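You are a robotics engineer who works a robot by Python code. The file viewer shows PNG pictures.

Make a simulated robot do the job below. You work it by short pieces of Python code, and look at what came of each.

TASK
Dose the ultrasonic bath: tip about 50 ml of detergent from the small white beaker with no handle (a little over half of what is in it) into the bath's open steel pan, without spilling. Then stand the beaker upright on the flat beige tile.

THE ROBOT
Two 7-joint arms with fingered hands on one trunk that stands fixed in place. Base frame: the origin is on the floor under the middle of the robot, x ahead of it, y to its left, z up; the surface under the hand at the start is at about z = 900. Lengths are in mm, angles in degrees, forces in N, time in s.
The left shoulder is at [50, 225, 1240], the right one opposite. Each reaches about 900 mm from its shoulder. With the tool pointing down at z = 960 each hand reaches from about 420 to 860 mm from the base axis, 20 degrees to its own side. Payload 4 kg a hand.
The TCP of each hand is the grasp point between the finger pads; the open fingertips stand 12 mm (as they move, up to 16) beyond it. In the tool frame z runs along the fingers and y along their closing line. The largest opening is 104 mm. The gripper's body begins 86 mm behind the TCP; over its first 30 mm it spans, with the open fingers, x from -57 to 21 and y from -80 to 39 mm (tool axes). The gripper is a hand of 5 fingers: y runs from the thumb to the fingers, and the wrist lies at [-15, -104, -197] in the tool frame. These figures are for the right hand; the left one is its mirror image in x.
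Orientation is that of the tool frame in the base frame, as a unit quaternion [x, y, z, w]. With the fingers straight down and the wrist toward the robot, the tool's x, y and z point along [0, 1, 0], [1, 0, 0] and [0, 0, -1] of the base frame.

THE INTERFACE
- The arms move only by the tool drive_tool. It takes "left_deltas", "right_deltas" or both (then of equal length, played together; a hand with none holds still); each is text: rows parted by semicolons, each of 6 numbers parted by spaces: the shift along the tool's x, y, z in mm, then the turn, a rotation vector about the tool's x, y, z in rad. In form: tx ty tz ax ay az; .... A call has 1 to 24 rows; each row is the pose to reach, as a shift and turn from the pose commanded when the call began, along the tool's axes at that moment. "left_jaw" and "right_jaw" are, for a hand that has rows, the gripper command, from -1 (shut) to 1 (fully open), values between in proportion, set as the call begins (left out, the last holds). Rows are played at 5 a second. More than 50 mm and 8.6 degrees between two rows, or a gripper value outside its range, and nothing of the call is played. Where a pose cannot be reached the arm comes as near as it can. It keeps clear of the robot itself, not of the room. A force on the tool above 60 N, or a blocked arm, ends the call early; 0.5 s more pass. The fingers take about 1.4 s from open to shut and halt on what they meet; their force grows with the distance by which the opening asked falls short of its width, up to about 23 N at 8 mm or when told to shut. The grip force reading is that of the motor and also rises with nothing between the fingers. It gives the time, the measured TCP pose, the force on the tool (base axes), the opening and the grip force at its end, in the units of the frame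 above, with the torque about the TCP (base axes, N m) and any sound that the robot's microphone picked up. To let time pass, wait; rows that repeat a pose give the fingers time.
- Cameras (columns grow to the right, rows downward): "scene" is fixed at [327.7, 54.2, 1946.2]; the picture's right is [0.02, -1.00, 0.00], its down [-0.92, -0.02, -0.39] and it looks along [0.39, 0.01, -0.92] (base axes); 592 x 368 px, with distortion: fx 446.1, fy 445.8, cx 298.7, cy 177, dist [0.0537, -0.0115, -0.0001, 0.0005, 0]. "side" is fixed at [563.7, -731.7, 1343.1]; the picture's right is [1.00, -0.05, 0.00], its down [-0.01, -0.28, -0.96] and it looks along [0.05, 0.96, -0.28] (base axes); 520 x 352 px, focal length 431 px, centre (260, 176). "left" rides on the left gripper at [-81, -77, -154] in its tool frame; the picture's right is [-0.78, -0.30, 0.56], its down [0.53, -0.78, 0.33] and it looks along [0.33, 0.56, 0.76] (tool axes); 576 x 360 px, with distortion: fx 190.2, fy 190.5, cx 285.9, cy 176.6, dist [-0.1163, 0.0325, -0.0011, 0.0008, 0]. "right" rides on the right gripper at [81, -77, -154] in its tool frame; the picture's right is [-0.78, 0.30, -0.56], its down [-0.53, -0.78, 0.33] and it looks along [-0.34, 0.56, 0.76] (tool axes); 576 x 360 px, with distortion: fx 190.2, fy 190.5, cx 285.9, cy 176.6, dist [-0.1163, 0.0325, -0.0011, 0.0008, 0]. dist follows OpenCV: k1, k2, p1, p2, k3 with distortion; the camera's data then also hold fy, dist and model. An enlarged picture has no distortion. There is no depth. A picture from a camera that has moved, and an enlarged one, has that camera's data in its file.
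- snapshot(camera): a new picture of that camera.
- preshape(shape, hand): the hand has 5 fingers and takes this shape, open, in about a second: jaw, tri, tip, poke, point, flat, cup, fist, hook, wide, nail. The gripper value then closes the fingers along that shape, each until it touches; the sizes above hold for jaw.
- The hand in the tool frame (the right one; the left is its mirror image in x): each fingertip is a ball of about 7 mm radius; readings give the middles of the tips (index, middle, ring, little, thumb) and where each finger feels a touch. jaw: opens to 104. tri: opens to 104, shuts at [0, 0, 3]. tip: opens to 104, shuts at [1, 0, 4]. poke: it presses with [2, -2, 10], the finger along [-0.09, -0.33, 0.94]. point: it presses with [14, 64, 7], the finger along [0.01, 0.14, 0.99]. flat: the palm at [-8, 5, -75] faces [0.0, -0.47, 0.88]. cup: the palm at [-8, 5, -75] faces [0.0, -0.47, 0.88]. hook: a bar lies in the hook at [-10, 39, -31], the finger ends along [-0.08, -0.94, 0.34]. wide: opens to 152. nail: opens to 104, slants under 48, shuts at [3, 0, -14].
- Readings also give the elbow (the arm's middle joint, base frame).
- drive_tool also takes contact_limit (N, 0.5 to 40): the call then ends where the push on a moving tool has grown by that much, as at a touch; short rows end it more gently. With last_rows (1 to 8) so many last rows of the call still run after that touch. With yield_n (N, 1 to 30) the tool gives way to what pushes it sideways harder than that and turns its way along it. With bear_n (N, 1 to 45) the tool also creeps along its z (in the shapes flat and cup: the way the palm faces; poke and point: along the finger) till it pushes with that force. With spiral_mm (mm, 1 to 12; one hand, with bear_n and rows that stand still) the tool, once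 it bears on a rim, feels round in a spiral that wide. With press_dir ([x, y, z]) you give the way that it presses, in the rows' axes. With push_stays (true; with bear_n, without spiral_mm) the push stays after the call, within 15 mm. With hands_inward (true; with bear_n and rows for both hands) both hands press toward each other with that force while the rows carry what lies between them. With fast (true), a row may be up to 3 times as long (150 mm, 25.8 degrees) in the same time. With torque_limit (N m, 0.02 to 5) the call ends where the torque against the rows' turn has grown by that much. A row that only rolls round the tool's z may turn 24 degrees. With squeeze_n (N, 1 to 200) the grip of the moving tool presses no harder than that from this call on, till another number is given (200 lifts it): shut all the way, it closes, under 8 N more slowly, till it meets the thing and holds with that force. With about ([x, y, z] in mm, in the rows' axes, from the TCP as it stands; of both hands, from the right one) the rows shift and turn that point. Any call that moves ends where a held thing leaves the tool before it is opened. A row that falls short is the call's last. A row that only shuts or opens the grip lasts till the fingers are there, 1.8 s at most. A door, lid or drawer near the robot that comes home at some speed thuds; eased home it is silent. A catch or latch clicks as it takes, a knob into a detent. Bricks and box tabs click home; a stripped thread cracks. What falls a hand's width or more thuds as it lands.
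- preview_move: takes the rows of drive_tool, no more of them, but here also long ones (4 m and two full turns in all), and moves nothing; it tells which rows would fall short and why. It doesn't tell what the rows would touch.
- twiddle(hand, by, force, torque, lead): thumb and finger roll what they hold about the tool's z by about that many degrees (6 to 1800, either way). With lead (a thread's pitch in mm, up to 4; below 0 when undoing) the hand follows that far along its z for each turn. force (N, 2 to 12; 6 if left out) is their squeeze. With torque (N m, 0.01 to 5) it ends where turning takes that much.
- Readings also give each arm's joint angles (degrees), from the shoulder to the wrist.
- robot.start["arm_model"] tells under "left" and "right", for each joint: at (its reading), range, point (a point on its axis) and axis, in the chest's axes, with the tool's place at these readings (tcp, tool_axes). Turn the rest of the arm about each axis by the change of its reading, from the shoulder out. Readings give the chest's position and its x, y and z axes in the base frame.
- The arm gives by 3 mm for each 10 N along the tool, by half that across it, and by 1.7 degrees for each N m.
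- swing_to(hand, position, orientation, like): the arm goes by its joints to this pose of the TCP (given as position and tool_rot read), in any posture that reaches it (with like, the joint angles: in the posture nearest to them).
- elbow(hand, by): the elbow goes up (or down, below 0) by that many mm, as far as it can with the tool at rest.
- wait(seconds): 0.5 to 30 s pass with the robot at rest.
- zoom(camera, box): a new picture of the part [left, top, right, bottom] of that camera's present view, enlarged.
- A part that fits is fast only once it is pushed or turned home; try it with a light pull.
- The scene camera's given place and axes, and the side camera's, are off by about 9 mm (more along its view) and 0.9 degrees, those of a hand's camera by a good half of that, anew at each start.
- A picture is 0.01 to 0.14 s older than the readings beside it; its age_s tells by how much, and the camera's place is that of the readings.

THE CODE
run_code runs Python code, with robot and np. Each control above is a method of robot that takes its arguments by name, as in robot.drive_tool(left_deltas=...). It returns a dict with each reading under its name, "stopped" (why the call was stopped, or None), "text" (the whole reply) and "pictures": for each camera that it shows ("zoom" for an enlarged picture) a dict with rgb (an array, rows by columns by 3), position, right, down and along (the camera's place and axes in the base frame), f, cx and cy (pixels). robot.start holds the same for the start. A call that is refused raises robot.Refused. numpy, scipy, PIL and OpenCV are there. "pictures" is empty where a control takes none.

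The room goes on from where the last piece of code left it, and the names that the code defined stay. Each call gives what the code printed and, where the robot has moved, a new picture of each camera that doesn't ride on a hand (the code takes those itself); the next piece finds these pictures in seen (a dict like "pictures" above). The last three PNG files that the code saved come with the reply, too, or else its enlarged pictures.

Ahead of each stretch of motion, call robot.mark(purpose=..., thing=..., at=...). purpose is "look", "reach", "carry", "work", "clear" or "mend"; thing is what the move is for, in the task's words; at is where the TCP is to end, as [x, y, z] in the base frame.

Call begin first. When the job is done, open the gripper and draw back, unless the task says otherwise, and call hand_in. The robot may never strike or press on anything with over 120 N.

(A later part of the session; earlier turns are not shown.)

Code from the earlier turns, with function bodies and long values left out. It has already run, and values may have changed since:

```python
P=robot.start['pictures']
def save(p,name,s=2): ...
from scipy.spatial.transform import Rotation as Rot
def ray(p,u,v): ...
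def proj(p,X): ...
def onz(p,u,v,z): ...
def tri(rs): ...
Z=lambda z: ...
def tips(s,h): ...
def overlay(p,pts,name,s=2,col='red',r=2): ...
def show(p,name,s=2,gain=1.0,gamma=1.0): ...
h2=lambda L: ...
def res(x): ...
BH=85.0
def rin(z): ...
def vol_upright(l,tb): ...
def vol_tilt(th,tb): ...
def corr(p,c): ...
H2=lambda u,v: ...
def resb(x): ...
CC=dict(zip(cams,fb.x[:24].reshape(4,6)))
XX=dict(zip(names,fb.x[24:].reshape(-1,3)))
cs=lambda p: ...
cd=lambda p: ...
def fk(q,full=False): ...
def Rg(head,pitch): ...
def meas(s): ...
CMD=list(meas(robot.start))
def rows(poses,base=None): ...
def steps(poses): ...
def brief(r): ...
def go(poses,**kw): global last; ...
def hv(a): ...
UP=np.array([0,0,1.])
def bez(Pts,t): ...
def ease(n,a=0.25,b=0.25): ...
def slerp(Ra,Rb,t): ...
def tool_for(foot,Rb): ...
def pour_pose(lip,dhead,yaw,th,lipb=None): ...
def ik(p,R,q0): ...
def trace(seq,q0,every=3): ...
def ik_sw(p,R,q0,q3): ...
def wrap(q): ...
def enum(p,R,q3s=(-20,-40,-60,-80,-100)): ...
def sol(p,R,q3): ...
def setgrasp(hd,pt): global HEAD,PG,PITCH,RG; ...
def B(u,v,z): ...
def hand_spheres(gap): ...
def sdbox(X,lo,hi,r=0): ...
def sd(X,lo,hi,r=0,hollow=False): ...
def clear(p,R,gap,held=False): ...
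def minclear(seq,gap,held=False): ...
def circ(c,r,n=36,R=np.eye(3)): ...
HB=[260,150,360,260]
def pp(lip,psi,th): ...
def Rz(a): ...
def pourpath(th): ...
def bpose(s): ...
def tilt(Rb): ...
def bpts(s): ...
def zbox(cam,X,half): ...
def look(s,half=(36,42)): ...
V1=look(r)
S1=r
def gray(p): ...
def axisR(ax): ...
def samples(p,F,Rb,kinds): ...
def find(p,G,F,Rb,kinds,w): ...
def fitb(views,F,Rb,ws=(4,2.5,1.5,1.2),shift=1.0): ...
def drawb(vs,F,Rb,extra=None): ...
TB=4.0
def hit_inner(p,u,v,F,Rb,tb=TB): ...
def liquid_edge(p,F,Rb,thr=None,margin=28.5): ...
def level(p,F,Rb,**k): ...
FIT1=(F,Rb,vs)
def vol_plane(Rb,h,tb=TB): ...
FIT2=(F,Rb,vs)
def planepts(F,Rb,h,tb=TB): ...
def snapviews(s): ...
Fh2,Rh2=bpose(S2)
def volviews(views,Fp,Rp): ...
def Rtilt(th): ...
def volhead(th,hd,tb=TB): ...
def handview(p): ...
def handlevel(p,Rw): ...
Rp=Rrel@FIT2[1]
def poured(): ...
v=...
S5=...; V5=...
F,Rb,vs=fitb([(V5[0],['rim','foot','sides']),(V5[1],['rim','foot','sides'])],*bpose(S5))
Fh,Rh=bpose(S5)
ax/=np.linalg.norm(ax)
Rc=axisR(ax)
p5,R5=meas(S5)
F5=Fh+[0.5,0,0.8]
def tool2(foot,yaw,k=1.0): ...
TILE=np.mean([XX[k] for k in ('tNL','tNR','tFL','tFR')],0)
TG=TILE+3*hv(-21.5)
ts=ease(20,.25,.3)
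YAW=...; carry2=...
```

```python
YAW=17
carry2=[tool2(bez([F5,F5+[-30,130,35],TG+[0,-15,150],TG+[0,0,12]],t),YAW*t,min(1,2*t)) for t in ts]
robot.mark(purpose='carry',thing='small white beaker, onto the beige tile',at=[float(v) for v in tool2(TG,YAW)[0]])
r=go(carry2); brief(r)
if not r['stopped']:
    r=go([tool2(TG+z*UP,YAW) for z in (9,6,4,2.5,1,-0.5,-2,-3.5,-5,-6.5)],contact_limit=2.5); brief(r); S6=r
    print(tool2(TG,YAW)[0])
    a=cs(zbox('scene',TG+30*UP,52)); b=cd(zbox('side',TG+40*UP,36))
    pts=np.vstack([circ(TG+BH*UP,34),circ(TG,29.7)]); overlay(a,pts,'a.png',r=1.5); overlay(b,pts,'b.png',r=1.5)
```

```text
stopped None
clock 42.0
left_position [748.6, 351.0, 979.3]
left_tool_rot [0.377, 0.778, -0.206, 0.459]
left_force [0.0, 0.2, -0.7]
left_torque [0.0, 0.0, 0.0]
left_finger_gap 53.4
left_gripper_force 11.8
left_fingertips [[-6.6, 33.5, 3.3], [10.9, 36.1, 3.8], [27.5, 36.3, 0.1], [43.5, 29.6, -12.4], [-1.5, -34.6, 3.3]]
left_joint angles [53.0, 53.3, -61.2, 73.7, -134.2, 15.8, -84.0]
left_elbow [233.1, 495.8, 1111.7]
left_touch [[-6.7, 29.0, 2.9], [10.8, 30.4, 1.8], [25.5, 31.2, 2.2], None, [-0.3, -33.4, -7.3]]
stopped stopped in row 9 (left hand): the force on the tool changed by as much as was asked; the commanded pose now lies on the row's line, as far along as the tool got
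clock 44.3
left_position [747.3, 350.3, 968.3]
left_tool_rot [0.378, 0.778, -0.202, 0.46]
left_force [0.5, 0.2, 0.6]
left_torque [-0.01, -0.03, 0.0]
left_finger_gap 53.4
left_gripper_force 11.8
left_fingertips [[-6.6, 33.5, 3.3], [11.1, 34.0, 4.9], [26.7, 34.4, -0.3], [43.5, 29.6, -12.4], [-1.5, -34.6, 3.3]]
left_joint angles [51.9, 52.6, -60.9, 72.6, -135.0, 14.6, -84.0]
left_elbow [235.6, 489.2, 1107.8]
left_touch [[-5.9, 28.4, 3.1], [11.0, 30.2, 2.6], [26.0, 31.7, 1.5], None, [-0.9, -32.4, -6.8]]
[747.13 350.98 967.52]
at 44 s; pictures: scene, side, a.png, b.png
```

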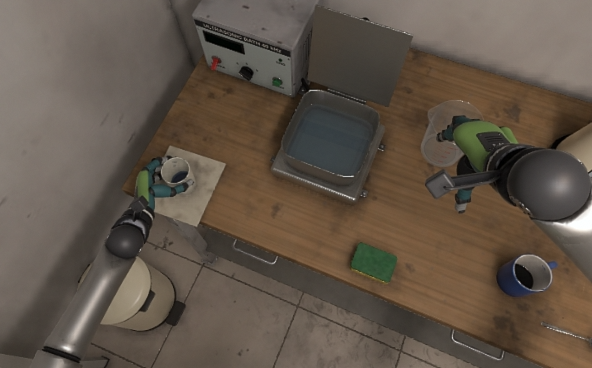

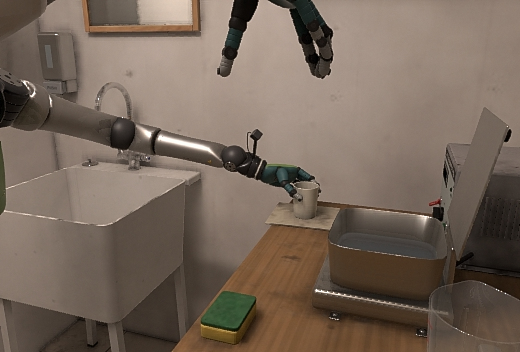

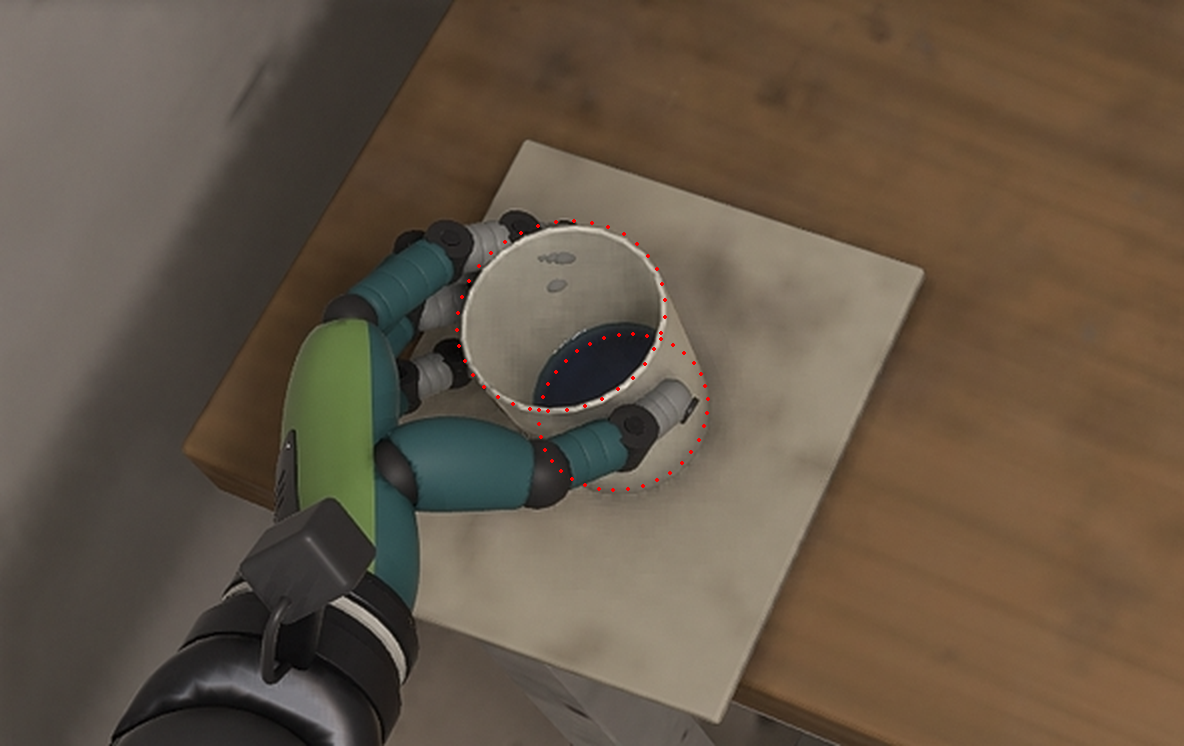

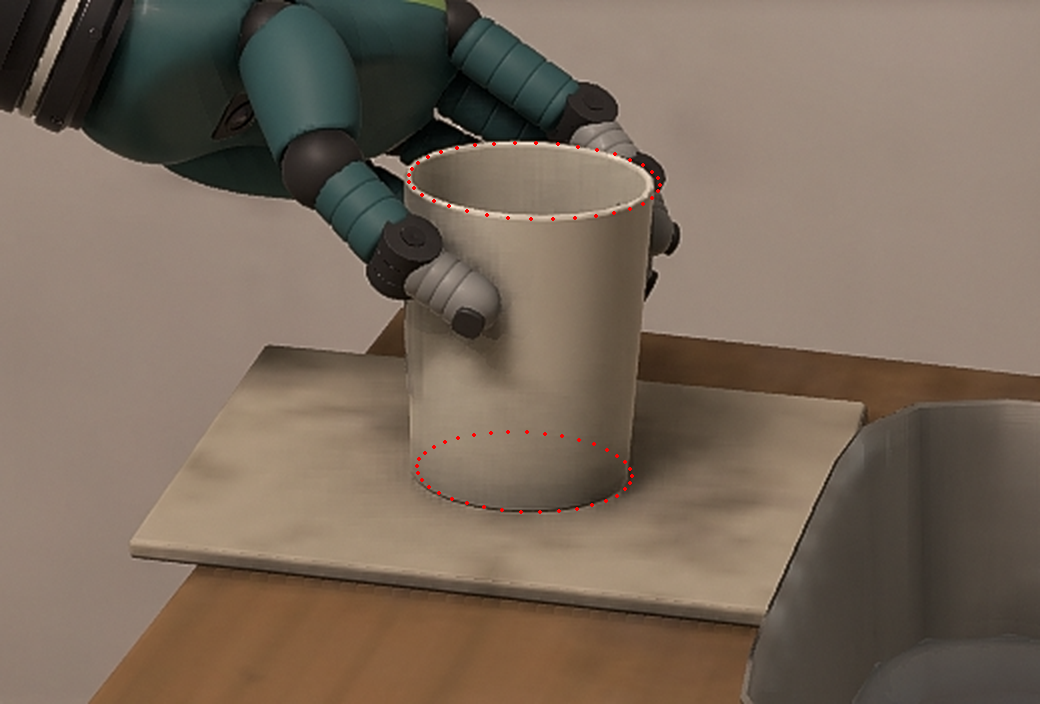

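```python
p0,R0=CMD[0].copy(),CMD[1].copy(); f0=R0[:,2]*[1,1,0]; f0/=np.linalg.norm(f0)
END=p0-100*f0+125*UP
back=[(bez([p0,p0-55*R0[:,2]+10*UP,END],t),R0) for t in ease(10,.3,.3)]
trace(back,S6['left_joint angles'],3)
robot.mark(purpose='clear',thing='small white beaker',at=[float(v) for v in END])
r=go([(p0,R0)],left_jaw=1); brief(r)
if r['left_finger_gap']>95:
    r=go(back); brief(r)
a=cs(zbox('scene',TG+30*UP,52)); b=cd(zbox('side',TG+40*UP,36)); c=Z(robot.zoom(camera='scene',box=[235,70,445,290]))
show(a,'a.png',2);show(b,'b.png',2);show(c,'c.png',2,1.2,.8)
```

```text
0 [  51.   53.  -60.   73. -136.   15.  -84.] tcp [746. 352. 970.] elb [ 232.  494. 1108.] wr [ 550.  423. 1051.]
3 [  53.   60.  -62.   79. -130.   16.  -85.] tcp [ 725.  377. 1001.] elb [ 210.  518. 1133.] wr [ 529.  447. 1083.]
6 [  59.   69.  -65.   85. -118.   18.  -92.] tcp [ 697.  410. 1058.] elb [ 178.  544. 1172.] wr [ 501.  480. 1139.]
9 [  62.   73.  -65.   88. -109.   20.  -98.] tcp [ 683.  426. 1093.] elb [ 161.  554. 1190.] wr [ 486.  497. 1175.]
stopped None
clock 49.4
left_position [747.4, 350.3, 968.1]
left_tool_rot [0.378, 0.778, -0.204, 0.459]
left_force [0.1, 0.0, -0.3]
left_torque [0.01, 0.0, 0.01]
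left_finger_gap 96.9
left_gripper_force 0.1
left_fingertips [[-6.3, 54.5, 3.4], [10.7, 59.6, 4.5], [27.3, 60.1, 1.0], [42.8, 56.8, -18.9], [-0.8, -60.2, 1.3]]
left_joint angles [51.9, 52.6, -60.9, 72.5, -135.0, 14.6, -84.0]
left_elbow [235.6, 489.2, 1107.8]
stopped None
clock 51.9
left_position [685.3, 427.9, 1092.5]
left_tool_rot [0.377, 0.778, -0.202, 0.46]
left_force [0.0, -0.2, -0.7]
left_torque [0.0, 0.04, 0.02]
left_finger_gap 96.9
left_gripper_force 0.1
left_fingertips [[-5.5, 55.1, 3.9], [10.7, 59.6, 4.5], [27.3, 60.1, 1.0], [42.8, 56.8, -18.9], [-0.8, -60.2, 1.3]]
left_joint angles [62.9, 72.4, -66.2, 86.8, -107.9, 19.9, -99.6]
left_elbow [163.6, 552.6, 1192.0]
at 52 s; pictures: scene, side, a.png, b.png, c.png
```

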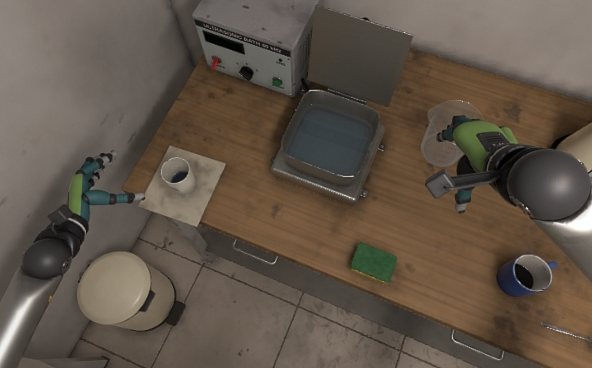

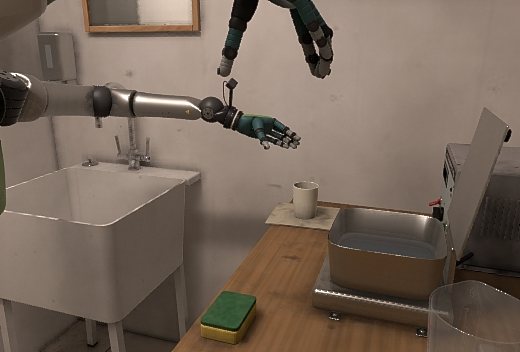

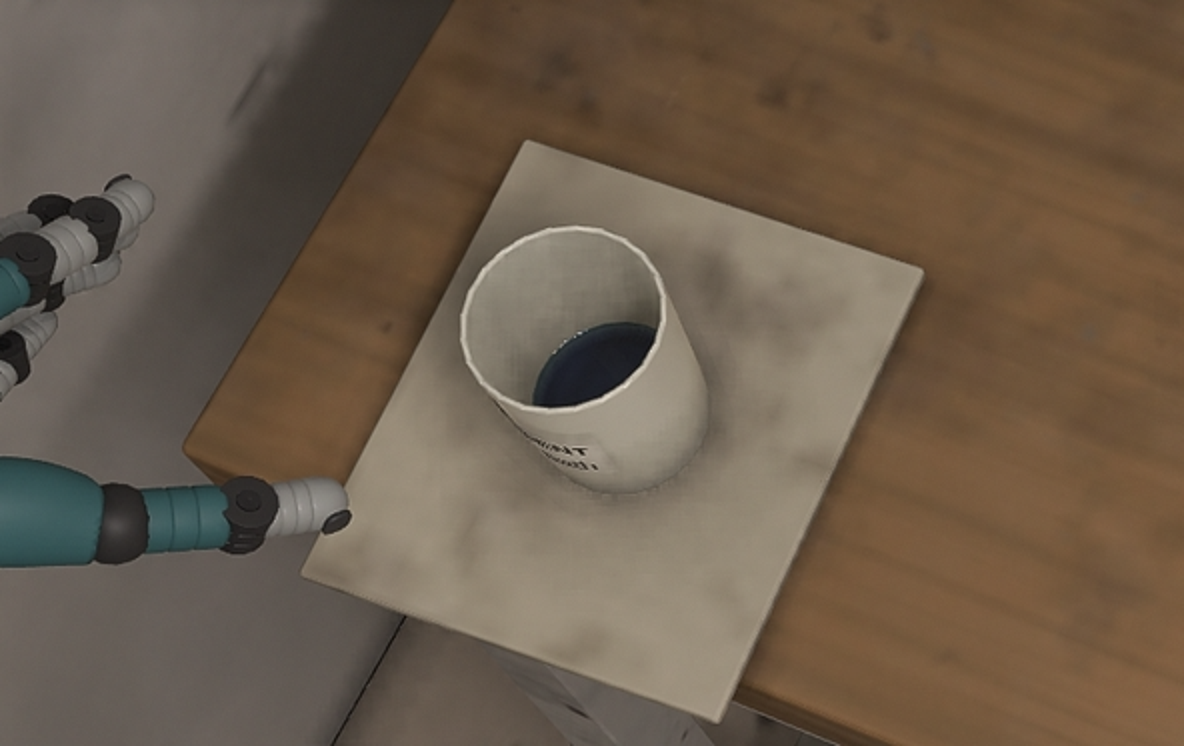

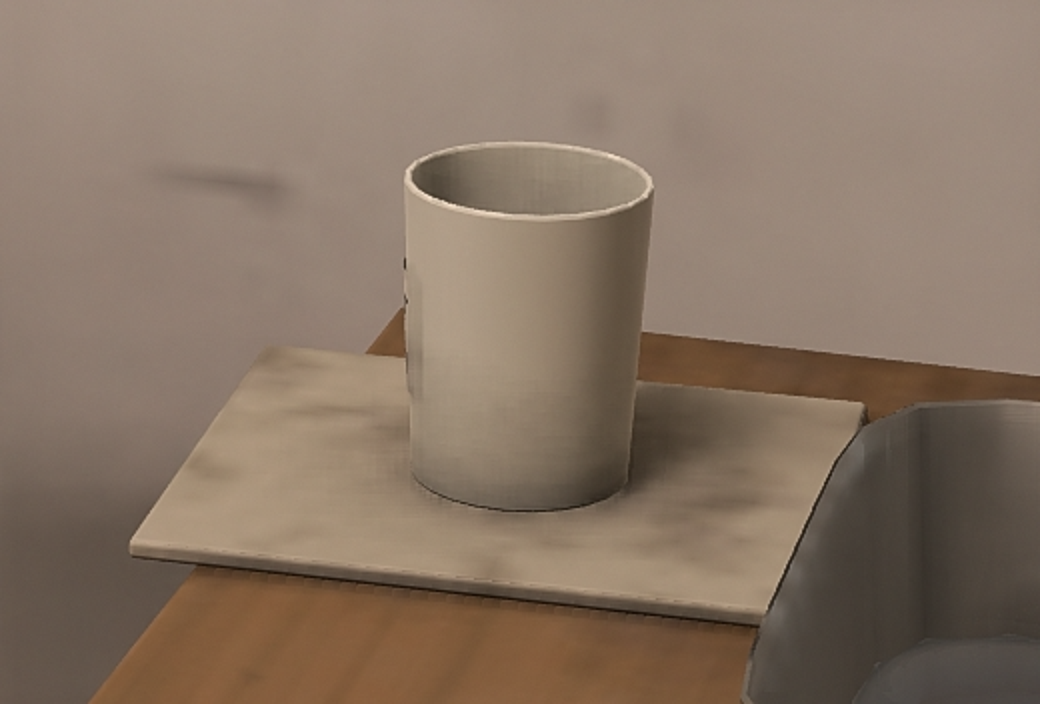

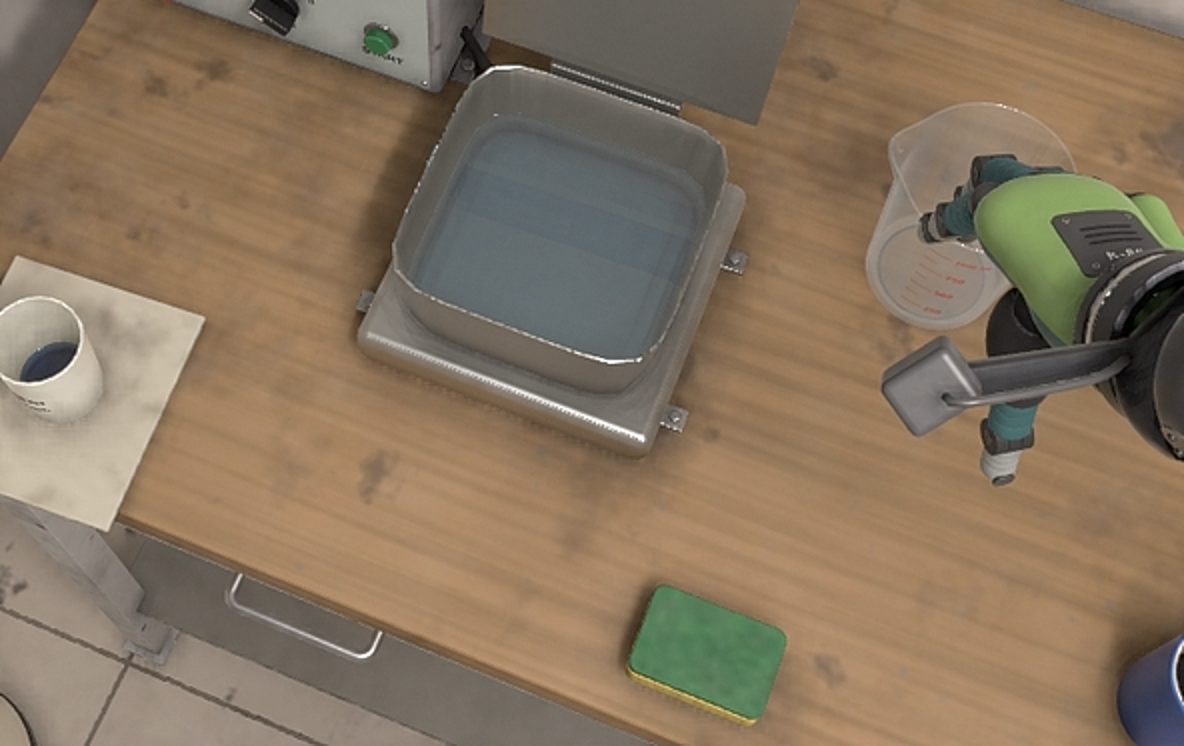

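Request:
hand_in()

```text
Handed in.
```

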